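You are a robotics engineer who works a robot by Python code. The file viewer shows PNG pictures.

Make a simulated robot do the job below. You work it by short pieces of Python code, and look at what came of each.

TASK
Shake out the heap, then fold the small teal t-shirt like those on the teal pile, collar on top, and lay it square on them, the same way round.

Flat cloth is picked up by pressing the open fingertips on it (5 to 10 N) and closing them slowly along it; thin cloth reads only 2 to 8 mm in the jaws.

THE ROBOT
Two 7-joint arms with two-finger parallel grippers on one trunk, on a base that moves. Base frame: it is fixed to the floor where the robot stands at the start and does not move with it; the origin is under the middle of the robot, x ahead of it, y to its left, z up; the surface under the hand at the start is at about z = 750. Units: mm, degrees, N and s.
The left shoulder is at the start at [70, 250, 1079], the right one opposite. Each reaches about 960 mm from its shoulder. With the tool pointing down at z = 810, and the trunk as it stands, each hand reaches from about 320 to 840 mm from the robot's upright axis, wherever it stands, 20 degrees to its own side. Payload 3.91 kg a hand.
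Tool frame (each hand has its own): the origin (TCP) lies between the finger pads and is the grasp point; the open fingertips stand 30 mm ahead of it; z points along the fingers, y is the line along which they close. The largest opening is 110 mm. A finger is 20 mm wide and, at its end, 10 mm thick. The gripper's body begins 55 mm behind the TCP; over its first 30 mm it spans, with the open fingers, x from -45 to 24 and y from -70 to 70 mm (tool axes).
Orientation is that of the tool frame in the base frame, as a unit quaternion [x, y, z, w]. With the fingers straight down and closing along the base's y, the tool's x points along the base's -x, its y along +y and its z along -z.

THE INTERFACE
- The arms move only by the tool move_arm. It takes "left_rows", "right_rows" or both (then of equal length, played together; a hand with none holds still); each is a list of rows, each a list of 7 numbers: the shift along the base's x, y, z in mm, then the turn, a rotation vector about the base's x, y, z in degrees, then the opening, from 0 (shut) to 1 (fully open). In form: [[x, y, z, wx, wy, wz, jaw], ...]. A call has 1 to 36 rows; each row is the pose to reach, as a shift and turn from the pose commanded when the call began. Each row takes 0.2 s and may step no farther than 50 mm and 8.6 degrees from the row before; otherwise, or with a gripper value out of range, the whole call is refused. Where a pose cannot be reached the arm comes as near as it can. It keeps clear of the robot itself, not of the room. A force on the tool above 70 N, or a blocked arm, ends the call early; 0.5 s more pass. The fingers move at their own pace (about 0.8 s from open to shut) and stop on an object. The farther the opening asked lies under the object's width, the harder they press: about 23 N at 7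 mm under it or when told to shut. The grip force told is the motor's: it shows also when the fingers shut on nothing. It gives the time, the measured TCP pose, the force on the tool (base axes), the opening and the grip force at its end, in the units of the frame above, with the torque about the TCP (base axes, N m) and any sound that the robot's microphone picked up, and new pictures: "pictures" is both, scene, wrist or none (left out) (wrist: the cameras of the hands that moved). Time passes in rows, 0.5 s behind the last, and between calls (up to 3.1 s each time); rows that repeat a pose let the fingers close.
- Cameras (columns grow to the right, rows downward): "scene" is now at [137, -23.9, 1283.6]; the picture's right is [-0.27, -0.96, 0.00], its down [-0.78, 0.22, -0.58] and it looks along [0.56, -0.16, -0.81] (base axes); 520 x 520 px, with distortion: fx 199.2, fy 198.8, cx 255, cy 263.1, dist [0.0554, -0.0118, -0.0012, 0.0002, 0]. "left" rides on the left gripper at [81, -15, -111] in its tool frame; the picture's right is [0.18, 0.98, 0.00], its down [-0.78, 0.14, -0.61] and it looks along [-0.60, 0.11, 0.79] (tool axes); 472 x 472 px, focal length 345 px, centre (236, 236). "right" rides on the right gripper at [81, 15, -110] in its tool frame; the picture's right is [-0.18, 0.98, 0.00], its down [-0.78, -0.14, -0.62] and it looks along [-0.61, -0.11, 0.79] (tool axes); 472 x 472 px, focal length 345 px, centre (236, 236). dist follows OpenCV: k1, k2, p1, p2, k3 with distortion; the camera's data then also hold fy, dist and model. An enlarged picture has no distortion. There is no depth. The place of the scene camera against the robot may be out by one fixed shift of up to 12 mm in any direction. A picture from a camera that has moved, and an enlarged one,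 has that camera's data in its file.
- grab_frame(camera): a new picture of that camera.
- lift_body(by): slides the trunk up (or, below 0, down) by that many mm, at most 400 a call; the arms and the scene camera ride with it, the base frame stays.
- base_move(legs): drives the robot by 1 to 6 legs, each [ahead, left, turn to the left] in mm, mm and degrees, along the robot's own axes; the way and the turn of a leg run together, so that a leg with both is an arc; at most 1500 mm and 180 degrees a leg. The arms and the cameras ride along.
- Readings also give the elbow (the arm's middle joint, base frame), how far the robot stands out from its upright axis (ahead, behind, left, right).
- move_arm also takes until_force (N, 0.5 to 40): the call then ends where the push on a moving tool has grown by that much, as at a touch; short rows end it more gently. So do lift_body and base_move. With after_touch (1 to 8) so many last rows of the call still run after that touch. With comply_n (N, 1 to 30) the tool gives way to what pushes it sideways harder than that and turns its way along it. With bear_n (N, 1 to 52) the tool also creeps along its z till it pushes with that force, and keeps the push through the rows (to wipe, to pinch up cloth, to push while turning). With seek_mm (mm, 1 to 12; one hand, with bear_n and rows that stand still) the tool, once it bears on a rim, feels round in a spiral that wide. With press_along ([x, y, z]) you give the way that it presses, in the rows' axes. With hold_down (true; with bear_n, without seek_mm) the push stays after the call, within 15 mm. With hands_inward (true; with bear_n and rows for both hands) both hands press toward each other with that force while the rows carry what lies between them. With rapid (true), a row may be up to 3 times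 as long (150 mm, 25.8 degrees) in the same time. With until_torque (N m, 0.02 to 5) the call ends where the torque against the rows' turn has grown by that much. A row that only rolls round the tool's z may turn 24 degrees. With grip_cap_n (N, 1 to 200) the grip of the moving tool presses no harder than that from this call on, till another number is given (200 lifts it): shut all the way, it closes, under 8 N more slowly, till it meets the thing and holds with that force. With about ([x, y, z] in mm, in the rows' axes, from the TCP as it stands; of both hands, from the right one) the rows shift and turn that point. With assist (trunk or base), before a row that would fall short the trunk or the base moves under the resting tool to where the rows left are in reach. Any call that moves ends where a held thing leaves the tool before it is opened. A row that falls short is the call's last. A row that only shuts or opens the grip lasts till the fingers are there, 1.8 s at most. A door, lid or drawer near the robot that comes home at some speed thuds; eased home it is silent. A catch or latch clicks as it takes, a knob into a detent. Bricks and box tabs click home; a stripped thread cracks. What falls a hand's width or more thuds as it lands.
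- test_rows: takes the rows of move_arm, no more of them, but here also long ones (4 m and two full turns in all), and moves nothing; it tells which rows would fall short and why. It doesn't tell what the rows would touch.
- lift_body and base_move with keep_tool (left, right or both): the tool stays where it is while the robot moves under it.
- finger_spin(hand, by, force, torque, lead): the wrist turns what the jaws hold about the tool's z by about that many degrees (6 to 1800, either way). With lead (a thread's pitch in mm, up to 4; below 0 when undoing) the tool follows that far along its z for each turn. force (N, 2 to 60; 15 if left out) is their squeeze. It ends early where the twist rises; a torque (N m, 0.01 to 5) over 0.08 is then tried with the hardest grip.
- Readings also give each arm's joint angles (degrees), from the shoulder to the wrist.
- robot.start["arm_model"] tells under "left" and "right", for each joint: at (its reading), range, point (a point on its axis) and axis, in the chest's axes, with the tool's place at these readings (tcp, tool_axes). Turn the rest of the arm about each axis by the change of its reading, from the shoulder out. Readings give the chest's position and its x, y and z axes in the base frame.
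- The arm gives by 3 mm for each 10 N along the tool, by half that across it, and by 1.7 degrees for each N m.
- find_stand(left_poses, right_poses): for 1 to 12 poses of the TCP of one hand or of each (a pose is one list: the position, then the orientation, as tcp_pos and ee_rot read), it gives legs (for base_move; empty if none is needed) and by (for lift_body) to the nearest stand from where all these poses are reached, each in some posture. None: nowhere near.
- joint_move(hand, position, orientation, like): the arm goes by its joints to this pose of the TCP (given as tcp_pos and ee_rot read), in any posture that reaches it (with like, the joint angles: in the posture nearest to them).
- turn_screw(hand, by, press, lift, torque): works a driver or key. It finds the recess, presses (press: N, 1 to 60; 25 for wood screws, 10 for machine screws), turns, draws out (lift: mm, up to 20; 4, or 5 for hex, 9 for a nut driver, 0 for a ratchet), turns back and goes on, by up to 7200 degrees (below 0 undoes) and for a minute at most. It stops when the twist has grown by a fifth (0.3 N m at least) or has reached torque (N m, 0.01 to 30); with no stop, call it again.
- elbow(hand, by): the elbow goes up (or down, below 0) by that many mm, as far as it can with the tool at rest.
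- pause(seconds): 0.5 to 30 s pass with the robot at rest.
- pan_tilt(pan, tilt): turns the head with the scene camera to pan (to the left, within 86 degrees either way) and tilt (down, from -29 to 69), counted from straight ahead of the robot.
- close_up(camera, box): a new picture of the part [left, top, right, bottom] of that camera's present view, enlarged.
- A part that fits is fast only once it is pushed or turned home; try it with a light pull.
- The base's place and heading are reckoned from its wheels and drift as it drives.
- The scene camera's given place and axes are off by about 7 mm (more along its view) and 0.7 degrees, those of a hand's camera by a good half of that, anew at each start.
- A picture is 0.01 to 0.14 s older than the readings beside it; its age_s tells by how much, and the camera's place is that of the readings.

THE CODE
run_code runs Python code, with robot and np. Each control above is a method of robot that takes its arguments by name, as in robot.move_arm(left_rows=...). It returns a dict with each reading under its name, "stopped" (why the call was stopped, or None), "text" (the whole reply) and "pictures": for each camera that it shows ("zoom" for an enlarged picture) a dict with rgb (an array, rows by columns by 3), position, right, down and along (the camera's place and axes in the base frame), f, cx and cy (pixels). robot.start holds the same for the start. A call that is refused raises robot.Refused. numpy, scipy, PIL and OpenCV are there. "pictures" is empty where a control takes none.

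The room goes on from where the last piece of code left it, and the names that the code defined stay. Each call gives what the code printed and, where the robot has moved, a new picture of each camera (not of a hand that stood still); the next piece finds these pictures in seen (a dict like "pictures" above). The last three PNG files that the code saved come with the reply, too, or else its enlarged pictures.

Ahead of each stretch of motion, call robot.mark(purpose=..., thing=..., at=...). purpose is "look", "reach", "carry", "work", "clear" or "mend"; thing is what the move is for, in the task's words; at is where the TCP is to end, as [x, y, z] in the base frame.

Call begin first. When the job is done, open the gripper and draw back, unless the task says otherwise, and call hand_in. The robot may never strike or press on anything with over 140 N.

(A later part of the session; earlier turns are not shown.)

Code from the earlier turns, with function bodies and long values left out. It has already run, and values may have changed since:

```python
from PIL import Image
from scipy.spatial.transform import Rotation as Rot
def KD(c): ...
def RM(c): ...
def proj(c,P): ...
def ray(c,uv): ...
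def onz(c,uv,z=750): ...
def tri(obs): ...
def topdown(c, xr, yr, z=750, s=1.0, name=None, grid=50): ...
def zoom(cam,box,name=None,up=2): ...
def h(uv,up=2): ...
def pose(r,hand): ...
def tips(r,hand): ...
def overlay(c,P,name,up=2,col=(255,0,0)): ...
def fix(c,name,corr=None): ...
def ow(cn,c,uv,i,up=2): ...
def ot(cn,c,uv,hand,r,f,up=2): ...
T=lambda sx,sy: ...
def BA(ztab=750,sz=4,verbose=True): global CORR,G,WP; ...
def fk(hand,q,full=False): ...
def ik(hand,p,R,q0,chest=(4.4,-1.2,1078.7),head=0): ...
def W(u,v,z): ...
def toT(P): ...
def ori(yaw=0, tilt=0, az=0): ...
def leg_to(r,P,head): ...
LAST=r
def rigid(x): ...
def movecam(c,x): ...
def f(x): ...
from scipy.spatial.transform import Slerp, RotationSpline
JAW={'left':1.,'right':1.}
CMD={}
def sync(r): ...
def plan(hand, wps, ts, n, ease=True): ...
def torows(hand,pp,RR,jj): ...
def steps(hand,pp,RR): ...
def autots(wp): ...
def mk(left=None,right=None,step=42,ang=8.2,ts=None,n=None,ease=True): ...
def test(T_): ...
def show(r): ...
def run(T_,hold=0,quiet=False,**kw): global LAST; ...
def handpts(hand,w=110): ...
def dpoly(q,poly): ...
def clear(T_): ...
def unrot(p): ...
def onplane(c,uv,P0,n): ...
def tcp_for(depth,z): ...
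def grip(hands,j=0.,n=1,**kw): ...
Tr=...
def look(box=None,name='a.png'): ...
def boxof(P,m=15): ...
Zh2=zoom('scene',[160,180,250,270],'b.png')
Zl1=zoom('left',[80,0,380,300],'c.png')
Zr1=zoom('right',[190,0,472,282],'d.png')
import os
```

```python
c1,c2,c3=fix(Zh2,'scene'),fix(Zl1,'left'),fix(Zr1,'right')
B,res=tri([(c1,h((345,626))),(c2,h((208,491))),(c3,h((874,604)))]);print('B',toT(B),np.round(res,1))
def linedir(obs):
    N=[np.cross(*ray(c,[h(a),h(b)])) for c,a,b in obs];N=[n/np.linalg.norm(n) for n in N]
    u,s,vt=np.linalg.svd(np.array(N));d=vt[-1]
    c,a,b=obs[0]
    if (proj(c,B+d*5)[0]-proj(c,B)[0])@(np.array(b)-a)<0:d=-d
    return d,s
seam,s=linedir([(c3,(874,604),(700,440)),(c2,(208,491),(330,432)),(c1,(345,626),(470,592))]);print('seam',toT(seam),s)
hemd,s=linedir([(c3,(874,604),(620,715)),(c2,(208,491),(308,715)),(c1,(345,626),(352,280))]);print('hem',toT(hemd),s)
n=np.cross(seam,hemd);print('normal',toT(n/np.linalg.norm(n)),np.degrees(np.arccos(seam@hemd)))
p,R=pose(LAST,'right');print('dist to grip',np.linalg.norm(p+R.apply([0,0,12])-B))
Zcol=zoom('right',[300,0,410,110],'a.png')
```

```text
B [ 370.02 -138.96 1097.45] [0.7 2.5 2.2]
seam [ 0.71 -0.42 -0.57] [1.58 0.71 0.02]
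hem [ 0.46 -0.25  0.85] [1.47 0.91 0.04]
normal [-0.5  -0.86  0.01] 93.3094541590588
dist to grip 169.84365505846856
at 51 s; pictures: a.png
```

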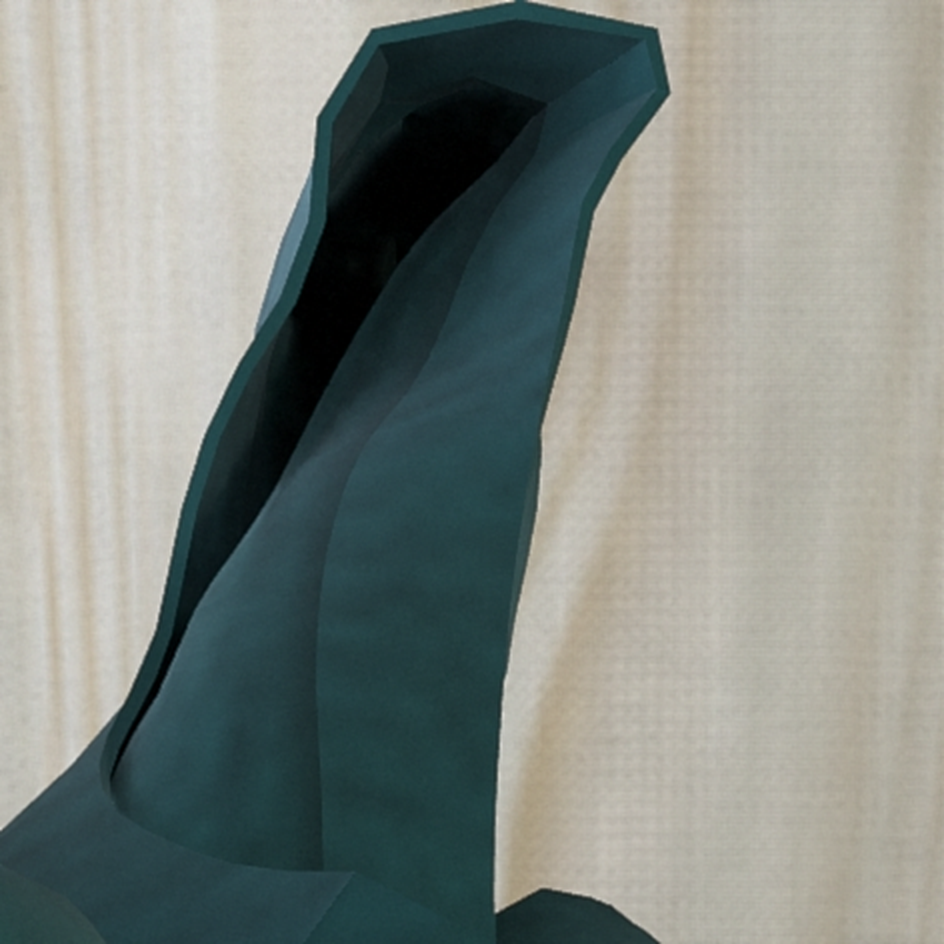

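```python
def toolrot(z,y):
    z=z/np.linalg.norm(z);y=y-z*(y@z);y/=np.linalg.norm(y);return Rot.from_matrix(np.c_[np.cross(y,z),y,z])
Ry=Rot.from_euler('z',-35,degrees=True)
pR,RR=CMD['right'];pR2=W(485,-205,1240)
B2=pR2+Ry.apply(B-pR);seam2,hem2=Ry.apply(seam),Ry.apply(hemd)
fd=seam2*np.cos(np.radians(25))+hem2*np.sin(np.radians(25));n2=np.cross(seam2,hem2)
RL=toolrot(fd,n2)
if RL.apply([1,0,0])[2]<0: RL=toolrot(fd,-n2)
gL=B2+17*hem2+22*seam2-30*fd
print(toT(B2),toT(fd),toT(gL))
Tr=mk(right=[(toT(pR2),Ry*RR,0)],left=[(toT(gL-65*fd),RL,.5)],step=25,ang=5);test(Tr);clear(Tr)
```

```text
[ 440.57 -111.58 1097.45] [ 0.4  -0.88 -0.16] [ 439.81 -109.73 1104.1 ]
43 rows: every row is in reach
left stand clearance 339 body lowest z 1057 boards 375
right stand clearance 330 body lowest z 1257 boards 461
hand to hand 132
at 51 s; pictures: scene
```

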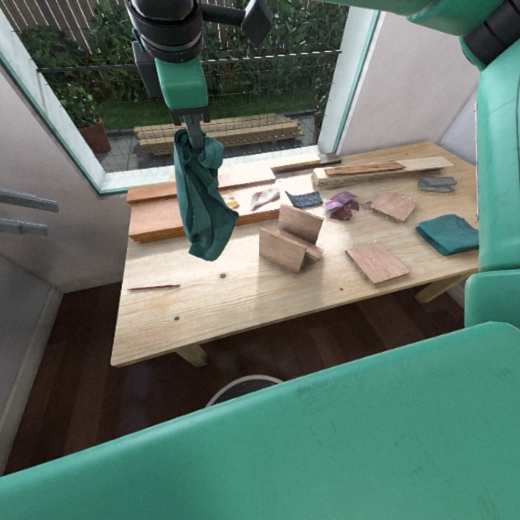

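```python
def near(R,Rref):
    R2=R*Rot.from_euler('z',180,degrees=True)
    return R if (R*Rref.inv()).magnitude()<(R2*Rref.inv()).magnitude() else R2
RL=near(RL,CMD['left'][1])
Tr=mk(right=[(toT(pR2),Ry*RR,0)],left=[(toT(gL-65*fd),RL,.5)],step=25,ang=5);test(Tr);clear(Tr)
```

```text
9 rows: every row is in reach
left stand clearance 339 body lowest z 1024 boards 380
right stand clearance 330 body lowest z 1257 boards 461
hand to hand 143
at 51 s; pictures: scene
```

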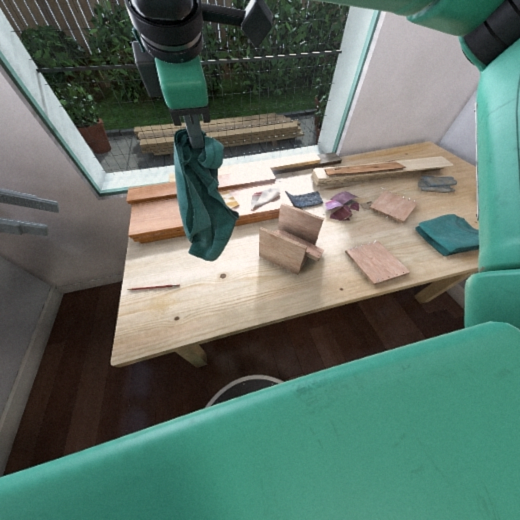

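```python
robot.mark(purpose='reach',thing='hem corner of the small teal t-shirt',at=gL.tolist())
r=run(Tr)
Zh3=zoom('scene',boxof([toT(B2)],45),'a.png')
Zl2=zoom('left',[100,80,380,360],'b.png')
print(proj(fix(Zh3,'scene'),B2)*2,proj(fix(Zl2,'left'),B2)*2)
```

```text
left T [ 411.9  -51.5 1117.1] err [-2.   0.9  2.7] 0.1 F [-0.2, -0.7, -0.8] w 55.0 0.1 q [85.0, 67.0, -90.0, 135.0, 66.0, -8.0, 20.0]
right T [ 483.1 -203.3 1242.3] err [-2.2  1.3  2.3] 0.1 F [-0.5, -1.7, -0.7] w 7.5 9.4 q [125.0, 18.0, -97.0, 98.0, 100.0, -100.0, 21.0]
t 53.5 stopped None ["left joints allow a turn about the tool's z of: [340.0, -170.0]", "right joints allow a turn about the tool's z of: [170.0, -190.0]"]
[[524.49 524.81]] [[501.48 202.45]]
at 54 s; pictures: scene, right, left, a.png, b.png
```

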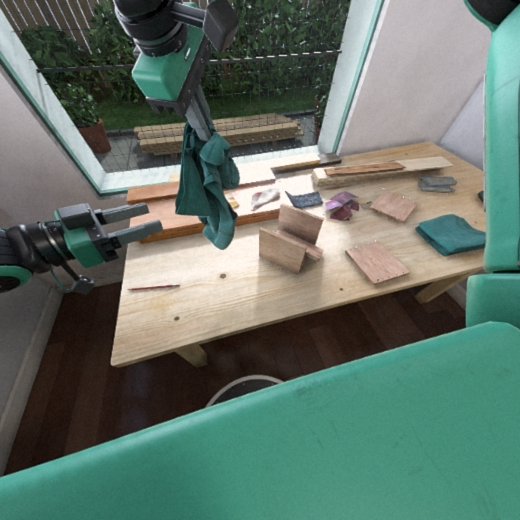

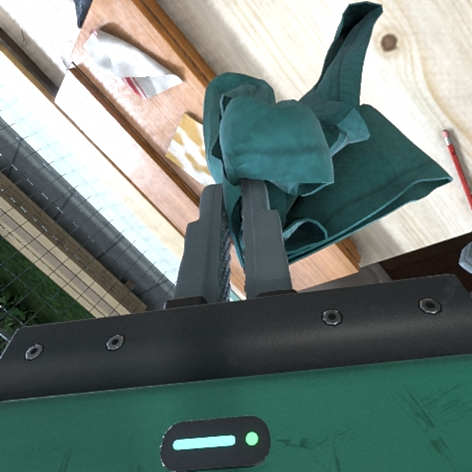

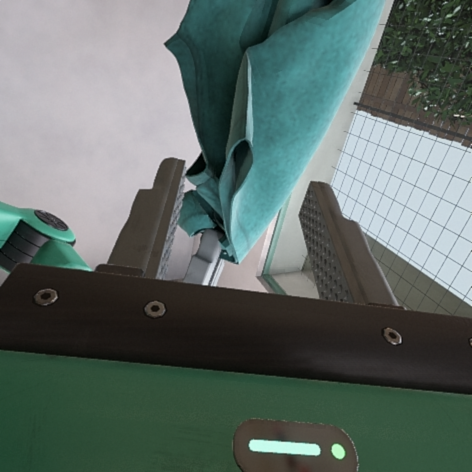

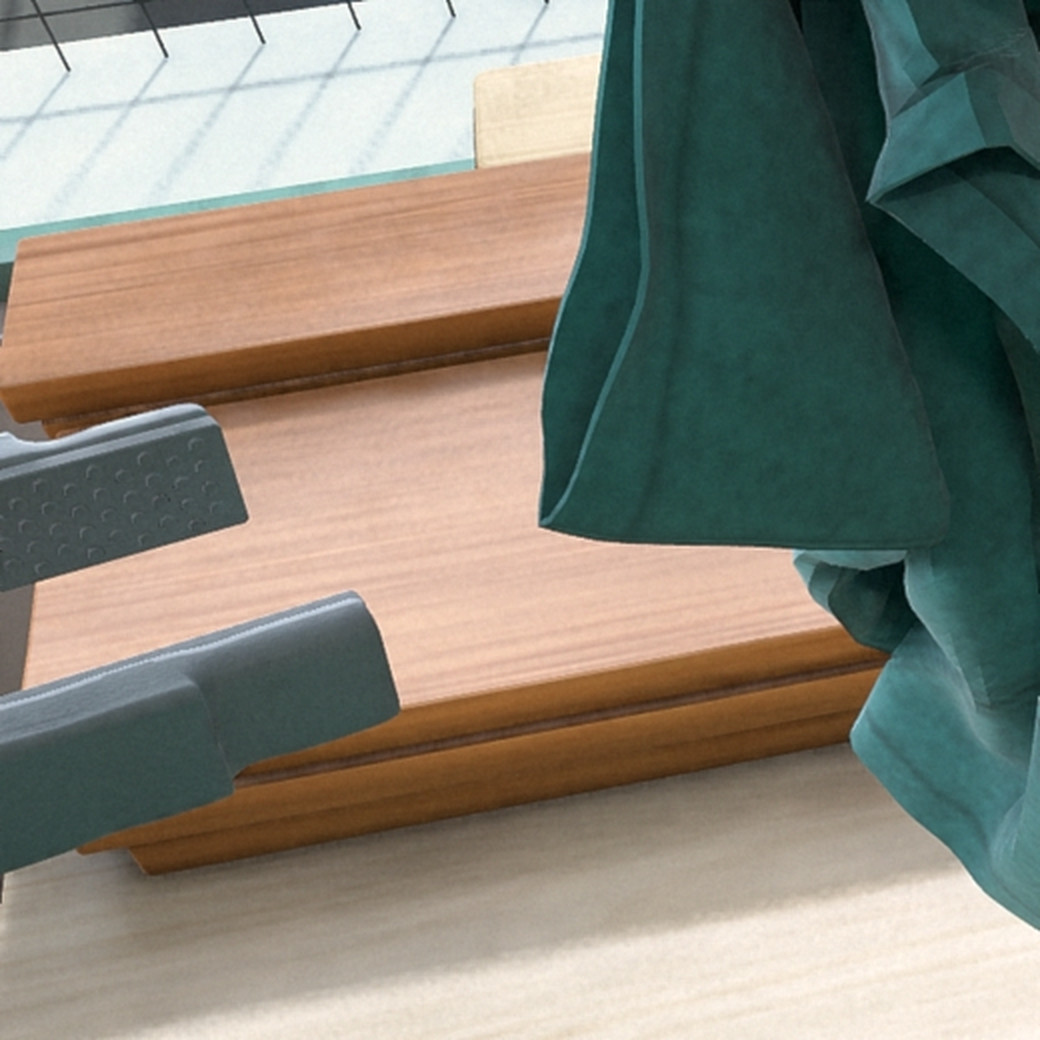

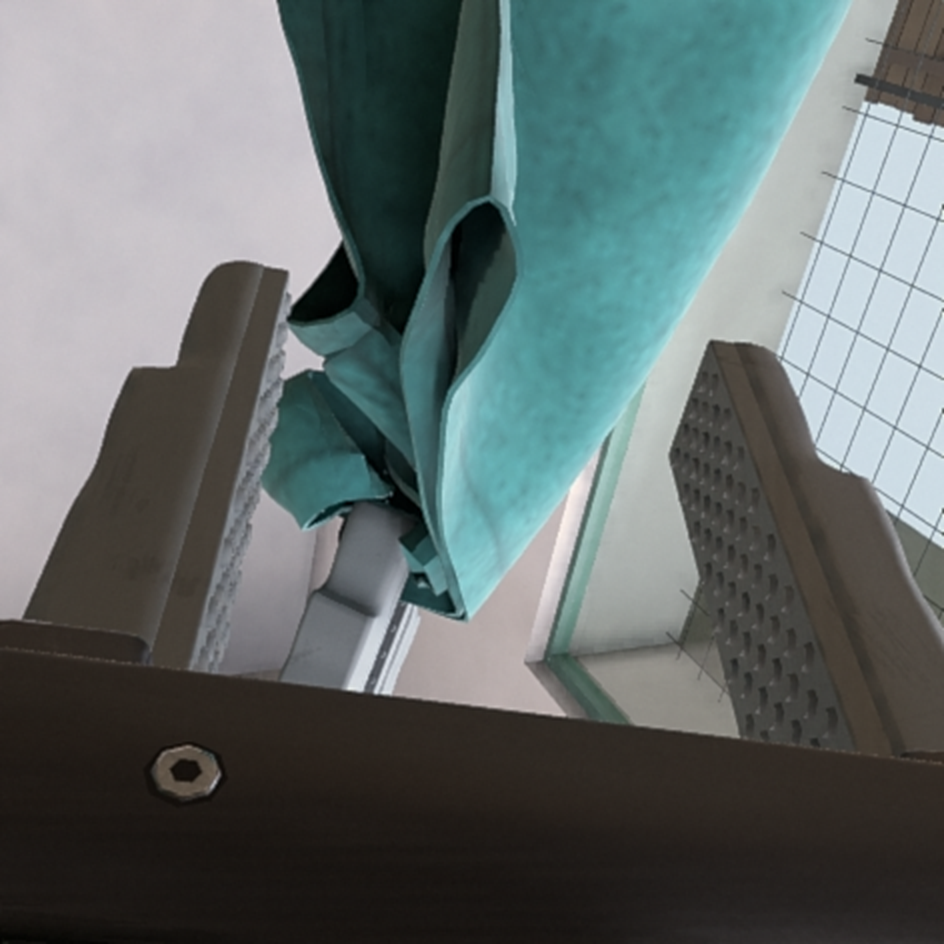

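```python
B3,res=tri([(fix(Zh3,'scene'),h((541,526))),(fix(Zl2,'left'),h((492,200)))]);print(toT(B3),res)
bias=pose(LAST,'left')[0]-CMD['left'][0]
gL=B3+18*hem2+22*seam2-30*fd-bias
Tr=mk(left=[(toT(gL),RL,.36)],n=4);run(Tr,quiet=True)
r=grip(['left'])
Zh3=zoom('scene',boxof([toT(B2)],45),'a.png')
Tr=mk(left=[((450,-85,1200),ori(-75,66,-75),0),((462,-70,1305),ori(-88,45,-80),0)],
      right=[((485,-215,1245),CMD['right'][1],0),((480,-225,1250),ori(70,28,20),0)]);test(Tr);clear(Tr)
```

```text
[ 439.97 -114.18 1097.51] [np.float64(0.27905618554158823), np.float64(0.27905618554143446)]
left T [ 439.9 -112.9 1104.4] err [-1.5  0.8  2.1] 0.5 F [0.1, -0.8, -0.6] w 2.8 23.4 q [71.0, 54.0, -76.0, 130.0, 50.0, -17.0, 31.0]
right T [ 483.4 -203.2 1241.9] err [-1.9  1.5  1.9] 0.1 F [-0.3, -1.7, -0.5] w 7.5 9.5 q [125.0, 18.0, -97.0, 98.0, 100.0, -100.0, 21.0]
t 56.4 stopped None ["left joints allow a turn about the tool's z of: [340.0, -190.0]"]
7 rows: every row is in reach
left stand clearance 300 body lowest z 1044 boards 386
right stand clearance 331 body lowest z 1258 boards 462
hand to hand 55
at 57 s; pictures: scene, left, a.png
```

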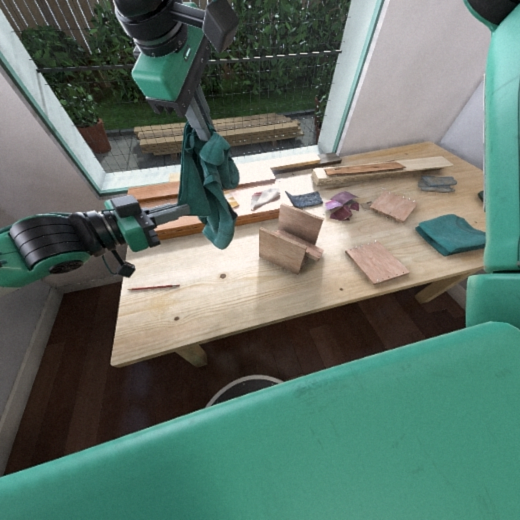

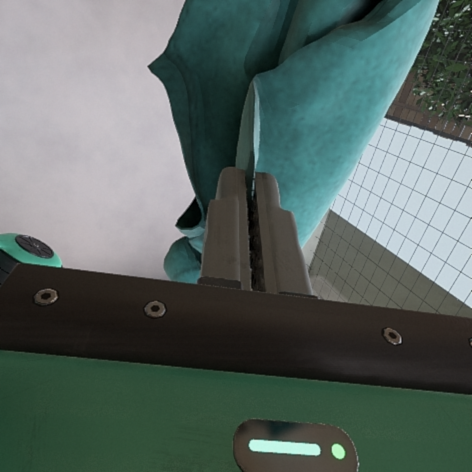

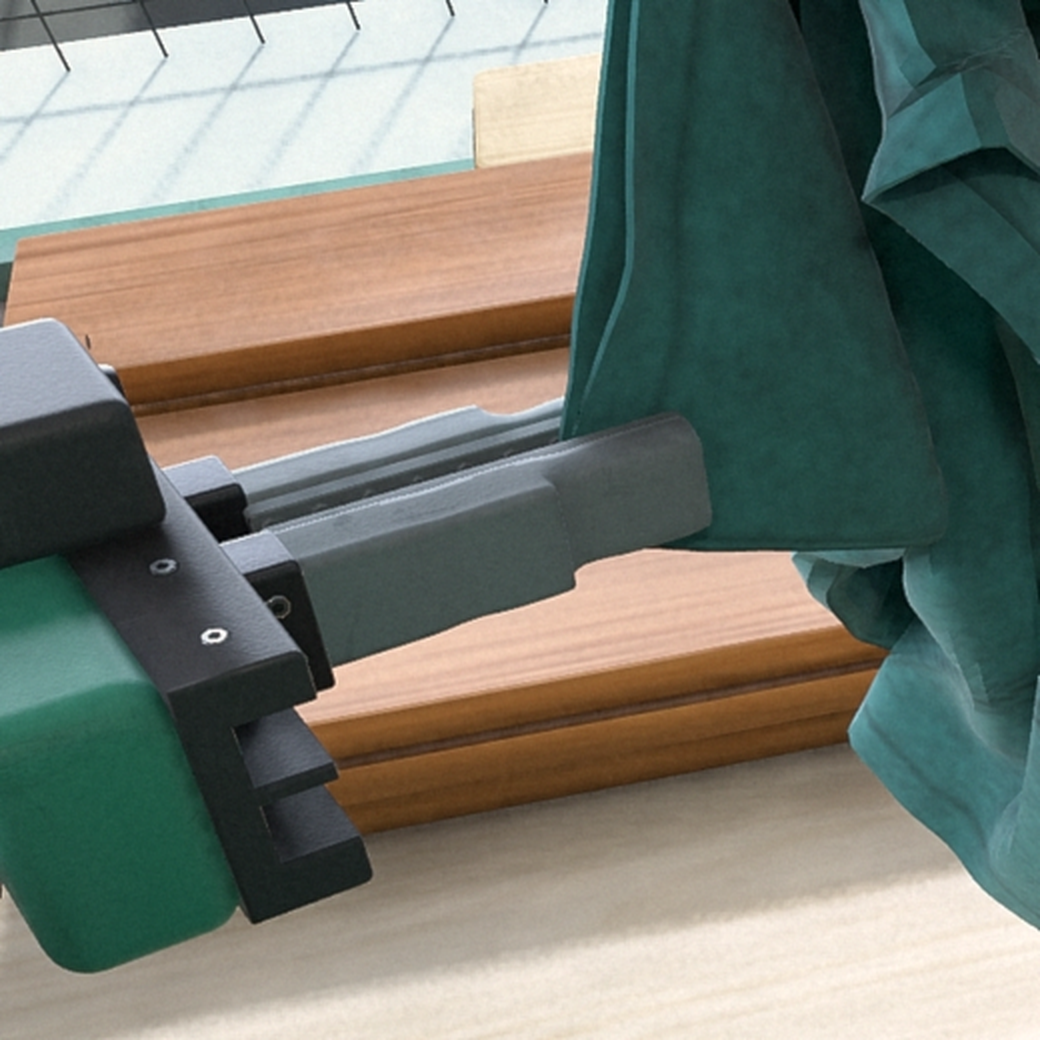

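```python
Rr=CMD['right'][1]
Tr=mk(left=[((448,-80,1235),ori(-76,62,-76),0),((455,-72,1290),ori(-84,52,-80),0),((460,-70,1305),ori(-88,46,-82),0),((460,-70,1308),ori(-88,45,-82),0)],
      right=[((485,-215,1245),Rr,0.),((485,-228,1258),Rr,.45),((465,-340,1225),ori(75,40,60),.5),((440,-385,1130),ori(88,66,82),.5)],ts=[.27,.42,.72,1],n=18,ease=False)
print([steps(k,*v[:2]) for k,v in Tr.items()]);test(Tr);clear(Tr)
```

```text
[(np.float64(32.139286754569696), np.float64(4.5264765908136875)), (np.float64(27.416790218952276), np.float64(9.075553227410532))]
18 rows: every row is in reach
left stand clearance 304 body lowest z 1051 boards 391
right stand clearance 168 body lowest z 1067 boards 386
hand to hand 27
at 57 s; pictures: scene
```

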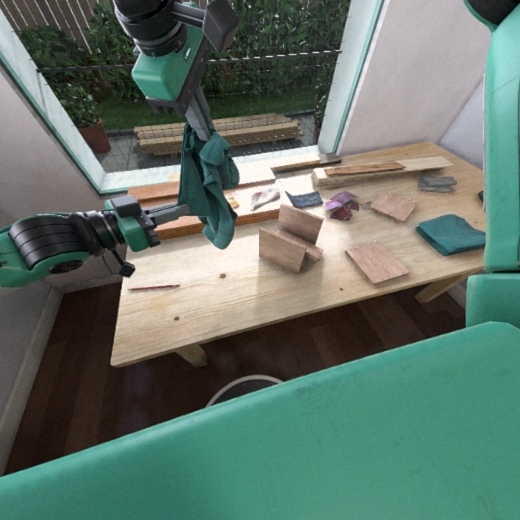

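```python
Tr=mk(left=[((450,-70,1230),ori(-76,64,-76),0),((458,-58,1285),ori(-84,55,-80),0),((460,-62,1305),ori(-88,47,-82),0),((460,-70,1308),ori(-88,45,-82),0)],
      right=[((478,-212,1243),ori(68,26,5),0.),((476,-226,1252),ori(72,27,20),.45),((462,-340,1225),ori(80,42,65),.5),((440,-385,1130),ori(88,66,82),.5)],ts=[.29,.44,.74,1],n=17,ease=False)
print([steps(k,*v[:2]) for k,v in Tr.items()]);clear(Tr)
robot.mark(purpose='work',thing='hang the t-shirt from one hem corner',at=W(460,-70,1308).tolist())
r=run(Tr)
Zh=zoom('scene',boxof([(460,-350,1300),(460,0,1300),(460,-350,770),(460,0,770)]),'a.png')
```

```text
[(np.float64(30.281015953473425), np.float64(4.457277784043173)), (np.float64(29.520111910078374), np.float64(6.233076783167639))]
left stand clearance 303 body lowest z 1047 boards 389
right stand clearance 168 body lowest z 1067 boards 386
hand to hand 73
left T [ 458.8  -68.8 1310.2] err [-1.4  1.   2.2] 0.2 F [-0.2, -0.3, -1.2] w 2.5 22.8 q [111.0, 45.0, -76.0, 103.0, 125.0, -70.0, -22.0]
right T [ 438.  -383.1 1131.8] err [-2.2  1.5  1.8] 0.2 F [-1.8, 1.8, 1.9] w 53.8 0.1 q [80.0, 74.0, -73.0, 117.0, 140.0, -50.0, -62.0]
t 61.2 stopped None ["left joints allow a turn about the tool's z of: [160.0, -220.0]", "right joints allow a turn about the tool's z of: [250.0, -120.0]"]
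at 62 s; pictures: scene, right, left, a.png
```

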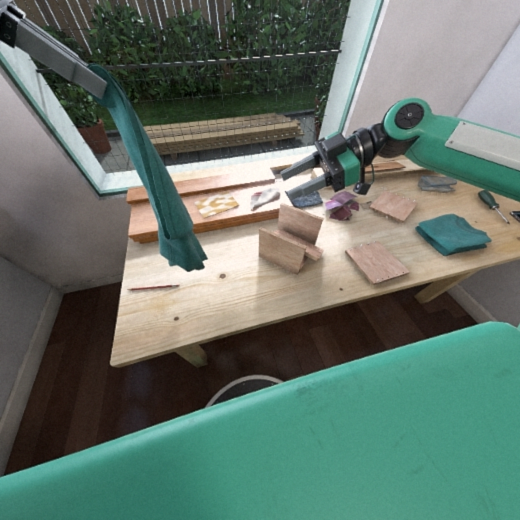

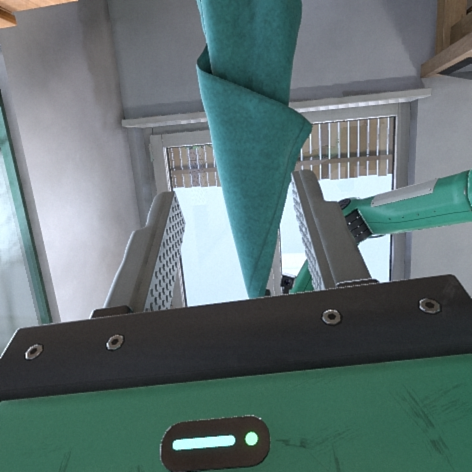

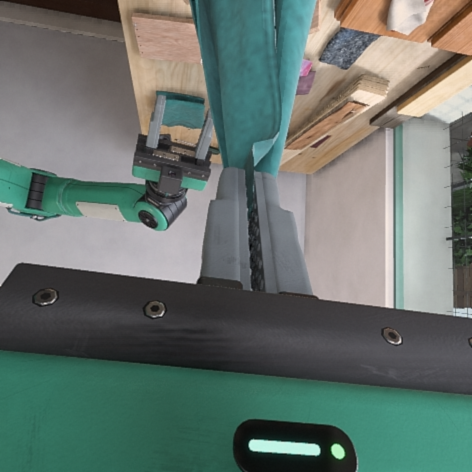

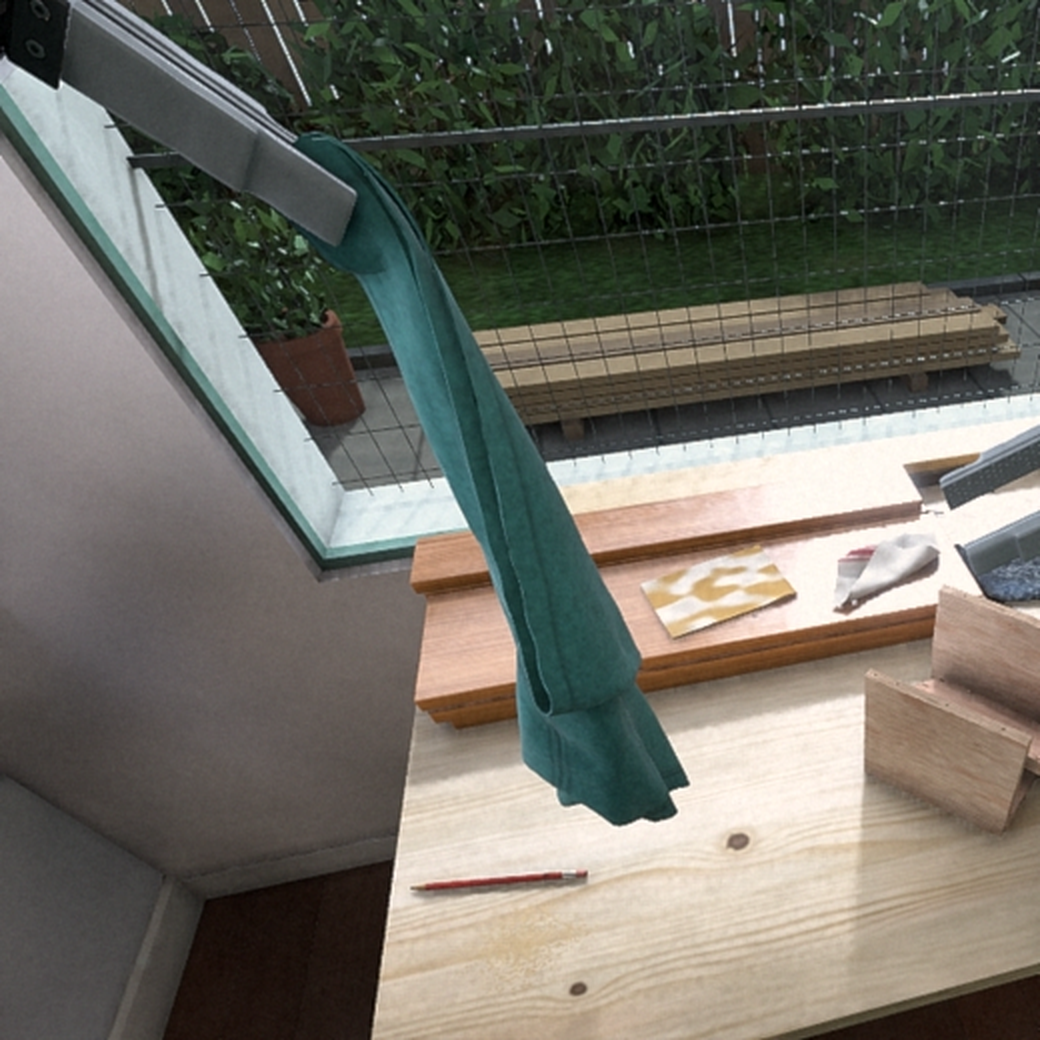

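```python
Zh4=zoom('scene',[135,190,222,277],'a.png')
Zr4=zoom('right',[170,20,350,200],'b.png')
Zl4=zoom('left',[150,0,330,180],'c.png')
```

```text
at 66 s; pictures: a.png, b.png, c.png
```

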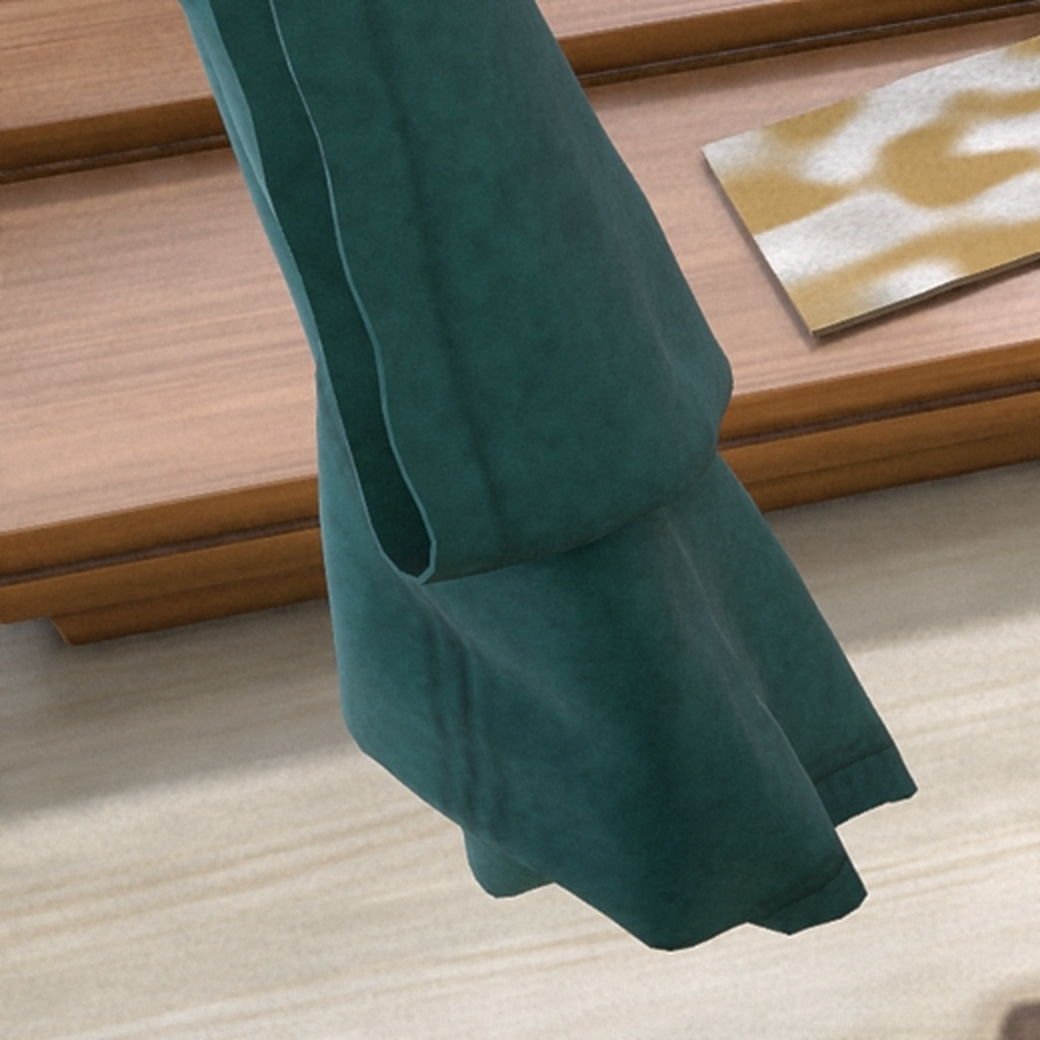

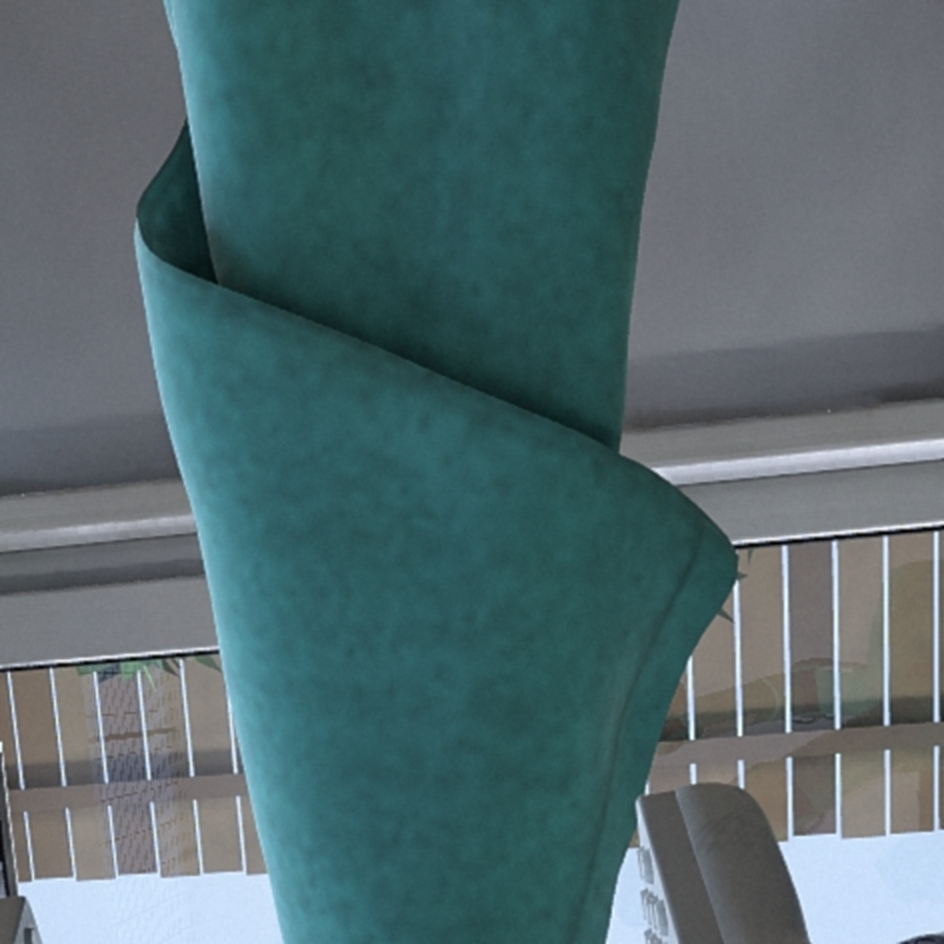

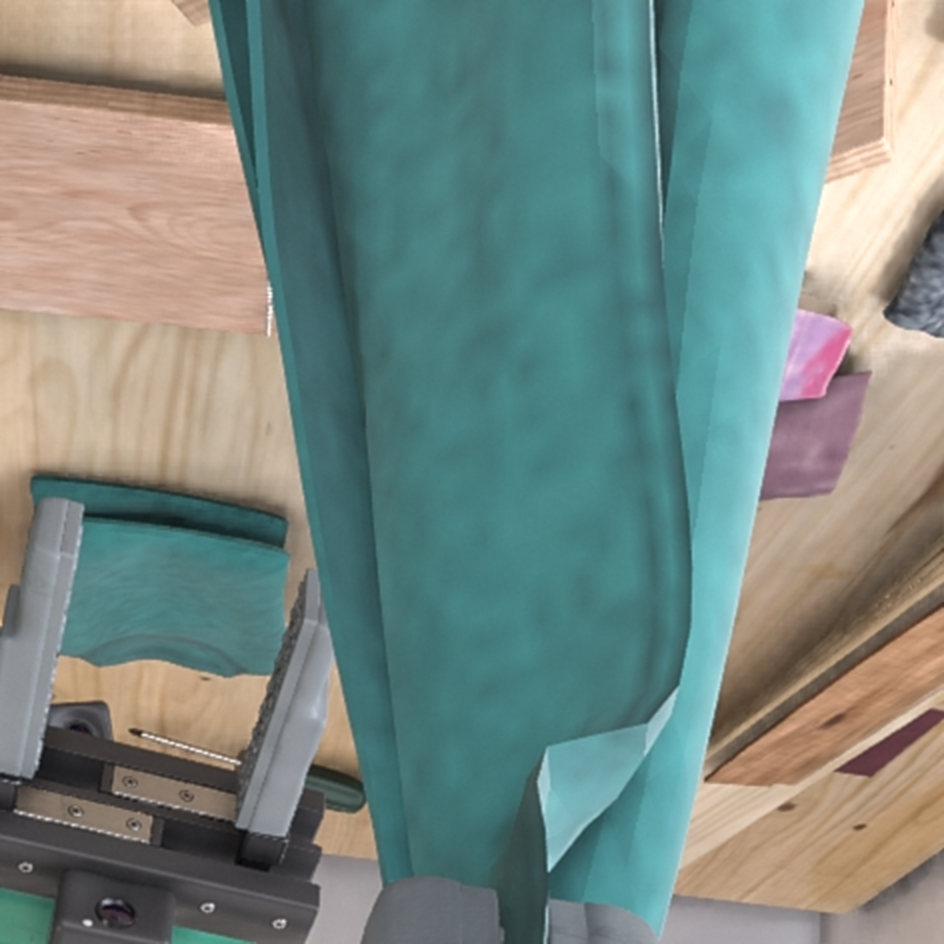

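```python
c1,c3=fix(Zh4,'scene'),fix(Zr4,'right')
C,res=tri([(c1,h((423,581))),(c3,h((737,555)))]);print('C',toT(C),np.round(res,1))
def match(ca,pa,cb,poly):
    # point of camera a, matched along a polyline in camera b
    poly=np.array(poly,float);best=None
    for a,b in zip(poly[:-1],poly[1:]):
        for t in np.linspace(0,1,40):
            p,res=tri([(ca,h(pa)),(cb,h(a+(b-a)*t))])
            if best is None or res[0]<best[1]: best=(p,res[0])
    return best
polyS=[(737,555),(700,510),(660,475),(620,452),(420,365),(220,283),(160,255),(135,222)]
for q in[(480,572),(560,552),(620,528),(680,490),(725,415)]:
    p,e=match(c1,q,c3,polyS);print('seam',q,toT(p),round(e,1))
polyH=[(737,555),(735,590),(690,660),(660,735),(635,840),(605,943)]
for q in[(434,545),(400,460),(380,360),(335,230),(300,100)]:
    p,e=match(c1,q,c3,polyH);print('hem',q,toT(p),round(e,1))
p,R=pose(LAST,'left');tip=p+R.apply([0,0,20]);print(toT(tip),np.linalg.norm(tip-C))
```

```text
C [ 396.11  -97.52 1072.3 ] [0. 0.]
seam (480, 572) [ 419.97 -100.64 1049.61] 0.0
seam (560, 552) [ 418.48 -115.79 1052.14] 0.0
seam (620, 528) [ 424.17 -126.47 1050.03] 0.1
seam (680, 490) [ 437.73 -137.19 1044.23] 0.1
seam (725, 415) [ 480.41 -144.82 1023.81] 0.0
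hem (434, 545) [ 396.79 -101.66 1079.23] 0.0
hem (400, 460) [ 405.15 -100.38 1091.58] 0.1
hem (380, 360) [ 412.43 -102.46 1106.66] 0.1
hem (335, 230) [ 418.72 -102.98 1127.74] 0.1
hem (300, 100) [ 424.85 -104.86 1147.41] 0.0
[ 460.76  -82.82 1296.11] 233.42033217644618
at 66 s; pictures: none, as the robot has not moved
```

```python
pL,RL=CMD['left'];tipc=pL+RL.apply([0,0,20])
def spin(a,newtip):
    Ry=Rot.from_euler('z',a,degrees=True);R=Ry*RL;return (toT(newtip-R.apply([0,0,20])),R,0)
tip2=W(470,-115,toT(tipc)[2])
Ry=Rot.from_euler('z',100,degrees=True)
C2=tip2+Ry.apply(C-tipc);print(toT(C2))
RC=ori(60,88,60);print(toT(RC.apply([0,0,1])),toT(RC.apply([1,0,0])))
fdC=RC.apply([0,0,1])
Tr=mk(left=[spin(33,tipc+(tip2-tipc)/3),spin(66,tipc+(tip2-tipc)*2/3),spin(100,tip2)],right=[(toT(C2-fdC*85+[0,0,8]),RC,.4)] *1 and [(toT(CMD['right'][0]+(C2-fdC*85+[0,0,8]-CMD['right'][0])*k),Slerp([0,1],Rot.concatenate([CMD['right'][1],RC]))(k),.5-.1*k) for k in(1/3,2/3,1)],ang=7.5);test(Tr);clear(Tr)
```

```text
[ 494.75 -177.51 1072.3 ]
[ 0.5   0.87 -0.03] [-0.02 -0.03 -1.  ]
17 rows: every row is in reach
left stand clearance 432 body lowest z 1295 boards 533
right stand clearance 101 body lowest z 981 boards 346
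hand to hand 179
at 66 s; pictures: scene
```

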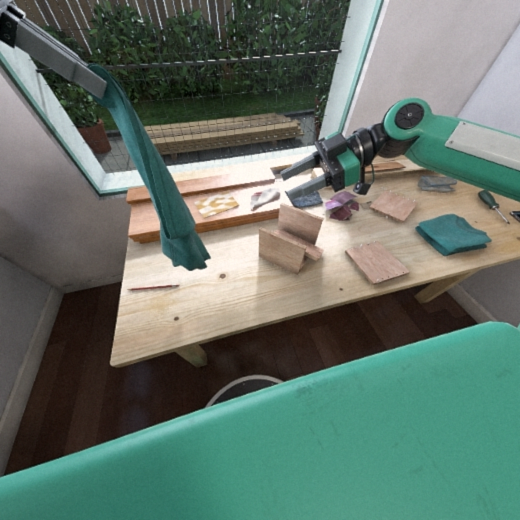

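```python
robot.mark(purpose='reach',thing='second hem corner of the t-shirt',at=C2.tolist())
r=run(Tr)
Zh5=zoom('scene',boxof([toT(C2)],45),'a.png')
Zr5=zoom('right',[110,40,370,300],'b.png')
```

```text
left T [ 455.5 -118.5 1309.9] err [-1.2  0.7  1.9] 0.3 F [0.3, 0.1, 0.2] w 2.5 22.9 q [140.0, 19.0, -101.0, 108.0, 92.0, -92.0, 95.0]
right T [ 450.  -249.9 1085.2] err [-2.4  0.7  1.9] 0.1 F [-3.1, 0.7, 2.0] w 44.8 0.1 q [88.0, 61.0, -104.0, 130.0, 129.0, 14.0, -48.0]
t 70.3 stopped None ["left joints allow a turn about the tool's z of: [260.0, -80.0]", "right joints allow a turn about the tool's z of: [260.0, -150.0]"]
at 71 s; pictures: scene, right, left, a.png, b.png
```

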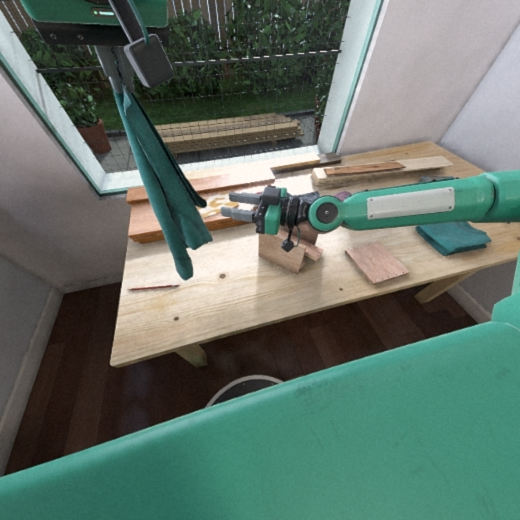

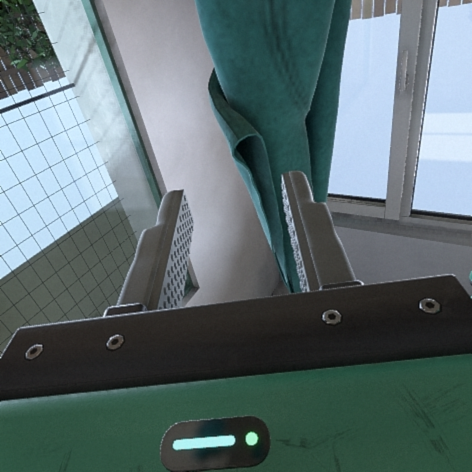

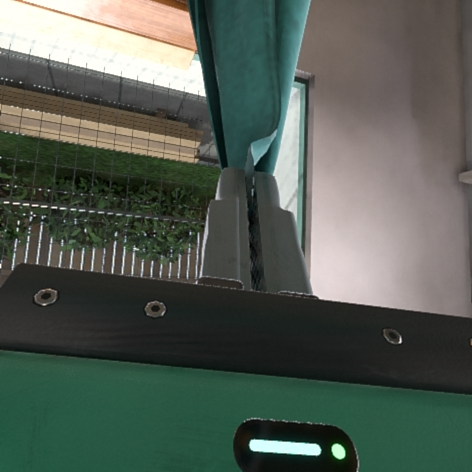

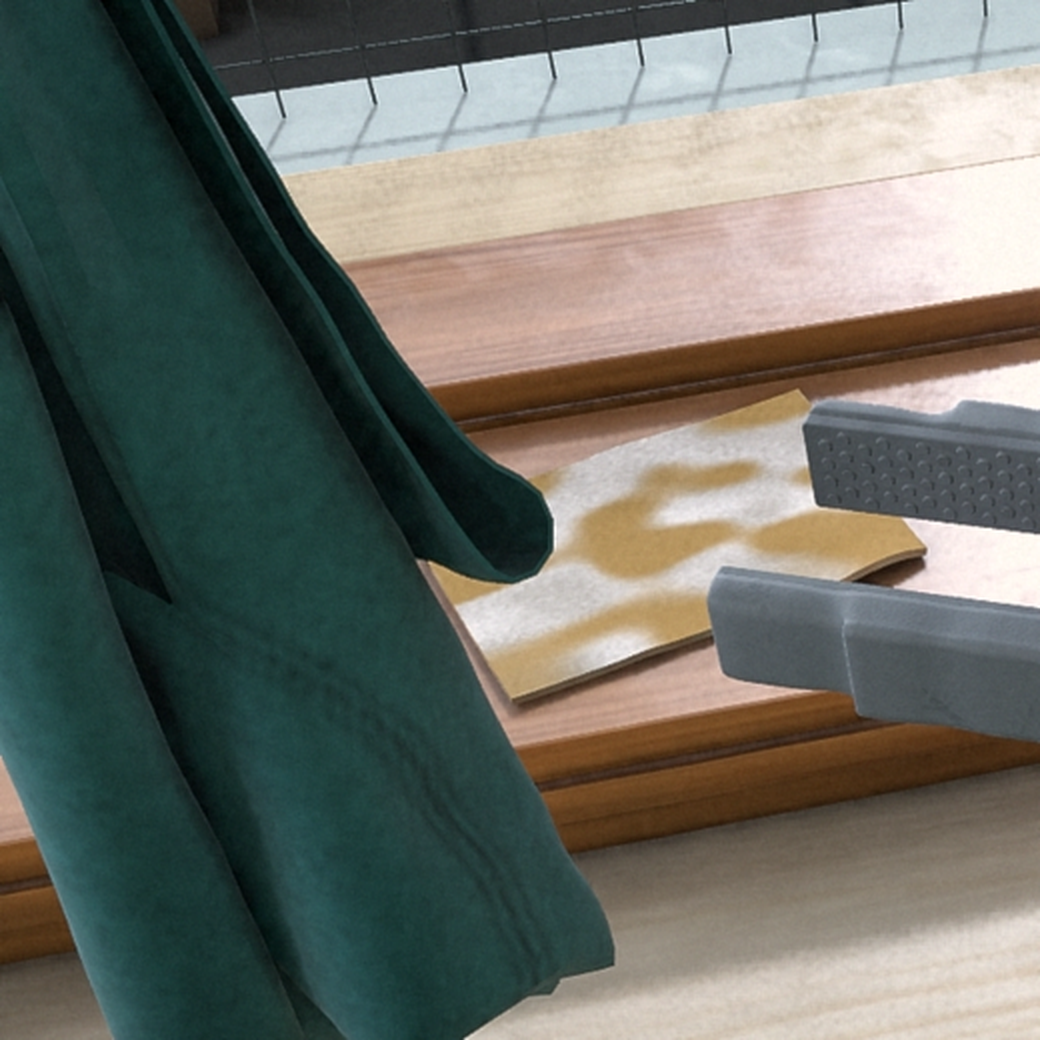

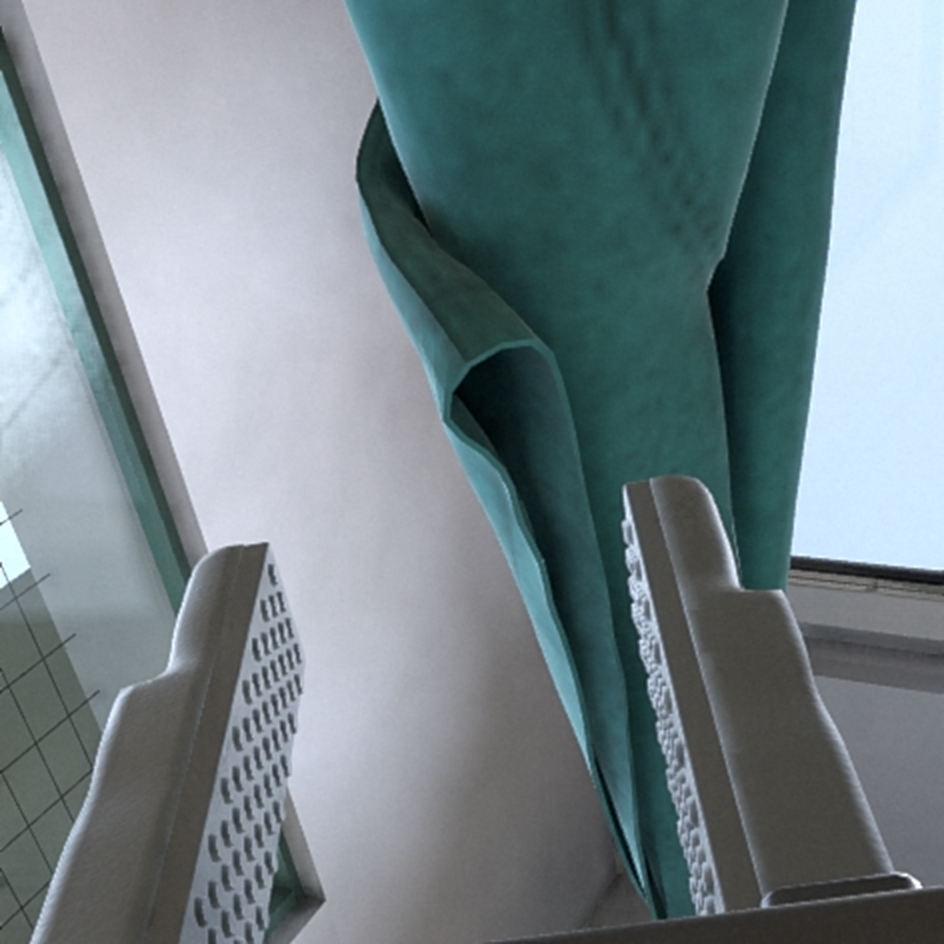

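```python
c1,c3=fix(Zh5,'scene'),fix(Zr5,'right');p,R=pose(LAST,'right')
loop=[(640,860),(628,700),(590,520),(555,358),(538,342),(503,345),(470,363),(450,392),(445,420),(505,475),(545,570),(590,740)]
for q in[(400,470),(475,570),(515,582),(538,573),(552,548),(552,518),(542,492),(490,455),(400,340)]:
    P,e=match(c1,q,c3,loop);print(q,toT(P),R.inv().apply(P-p),round(e,1),proj(c3,P)*2)
P,res=tri([(c1,h((172,602))),(c3,h((722,260)))]);print('armpit',toT(P),R.inv().apply(P-p),res)
for a,b in[((515,582),(538,342)),((552,548),(470,363)),((542,492),(445,420))]:
    P,res=tri([(c1,h(a)),(c3,h(b))]);print(toT(P),R.inv().apply(P-p),res)
```

```text
(400, 470) [ 503.66 -156.2  1084.1 ] [ -2.41   0.41 107.99] 0.0 [[463.39 371.56]]
(475, 570) [ 481.55 -166.67 1073.76] [ 8.57 14.32 88.22] 0.0 [[535.83 341.68]]
(515, 582) [ 479.22 -173.84 1071.04] [11.54 12.75 80.93] 0.0 [[525.95 342.53]]
(538, 573) [ 481.99 -178.63 1070.17] [12.49  7.96 78.2 ] 0.0 [[495.81 348.28]]
(552, 548) [ 467.9  -182.86 1085.76] [-2.73 18.06 66.99] 0.0 [[576.19 457.19]]
(552, 518) [ 489.34 -183.78 1077.21] [ 5.48 -0.98 77.18] 0.0 [[447.8  401.61]]
(542, 492) [ 483.82 -183.17 1087.41] [-4.64  4.11 74.62] 0.0 [[489.23 460.44]]
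(490, 455) [ 485.99 -175.05 1096.  ] [-13.49   6.3   82.46] 0.0 [[508.69 484.31]]
(400, 340) [ 474.71 -165.08 1129.55] [-47.11  21.06  84.36] 0.1 [[611.83 625.95]]
armpit [ 473.15 -109.02 1081.67] [ -0.81  50.42 133.66] [np.float64(2.4600121108428086), np.float64(2.4600121108431448)]
[ 477.77 -173.55 1071.48] [11.11 14.16 80.45] [np.float64(0.6186353781255542), np.float64(0.618635378125764)]
[ 485.79 -181.98 1071.96] [10.74  3.   77.14] [np.float64(0.7882513454841713), np.float64(0.7882513454840967)]
[ 491.82 -182.69 1081.38] [ 1.24 -2.57 79.23] [np.float64(0.5029521066898925), np.float64(0.5029521066900484)]
at 71 s; pictures: none, as the robot has not moved
```

```python
pc,Rc=CMD['right']
Tr=mk(right=[(toT(pc+Rc.apply([-2,5,40])),Rc,.33),(toT(pc+Rc.apply([-2,5,72])),Rc,.33)],n=5);run(Tr,quiet=True)
r=grip(['right'])
Zh5=zoom('scene',boxof([toT(C2)],45),'a.png')
Zr5=zoom('right',[110,40,370,300],'b.png')
```

```text
left T [ 455.1 -118.7 1310.3] err [-1.6  0.5  2.3] 0.4 F [0.4, 0.1, -0.1] w 2.5 23.6 q [140.0, 19.0, -101.0, 108.0, 92.0, -92.0, 95.0]
right T [ 481.9 -184.3 1085. ] err [-2.3  1.5  2.2] 0.2 F [-3.1, 0.3, 2.1] w 2.8 23.5 q [92.0, 48.0, -108.0, 124.0, 138.0, 21.0, -54.0]
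t 73.2 stopped None ["right joints allow a turn about the tool's z of: [250.0, -150.0]"]
at 74 s; pictures: scene, right, a.png, b.png
```

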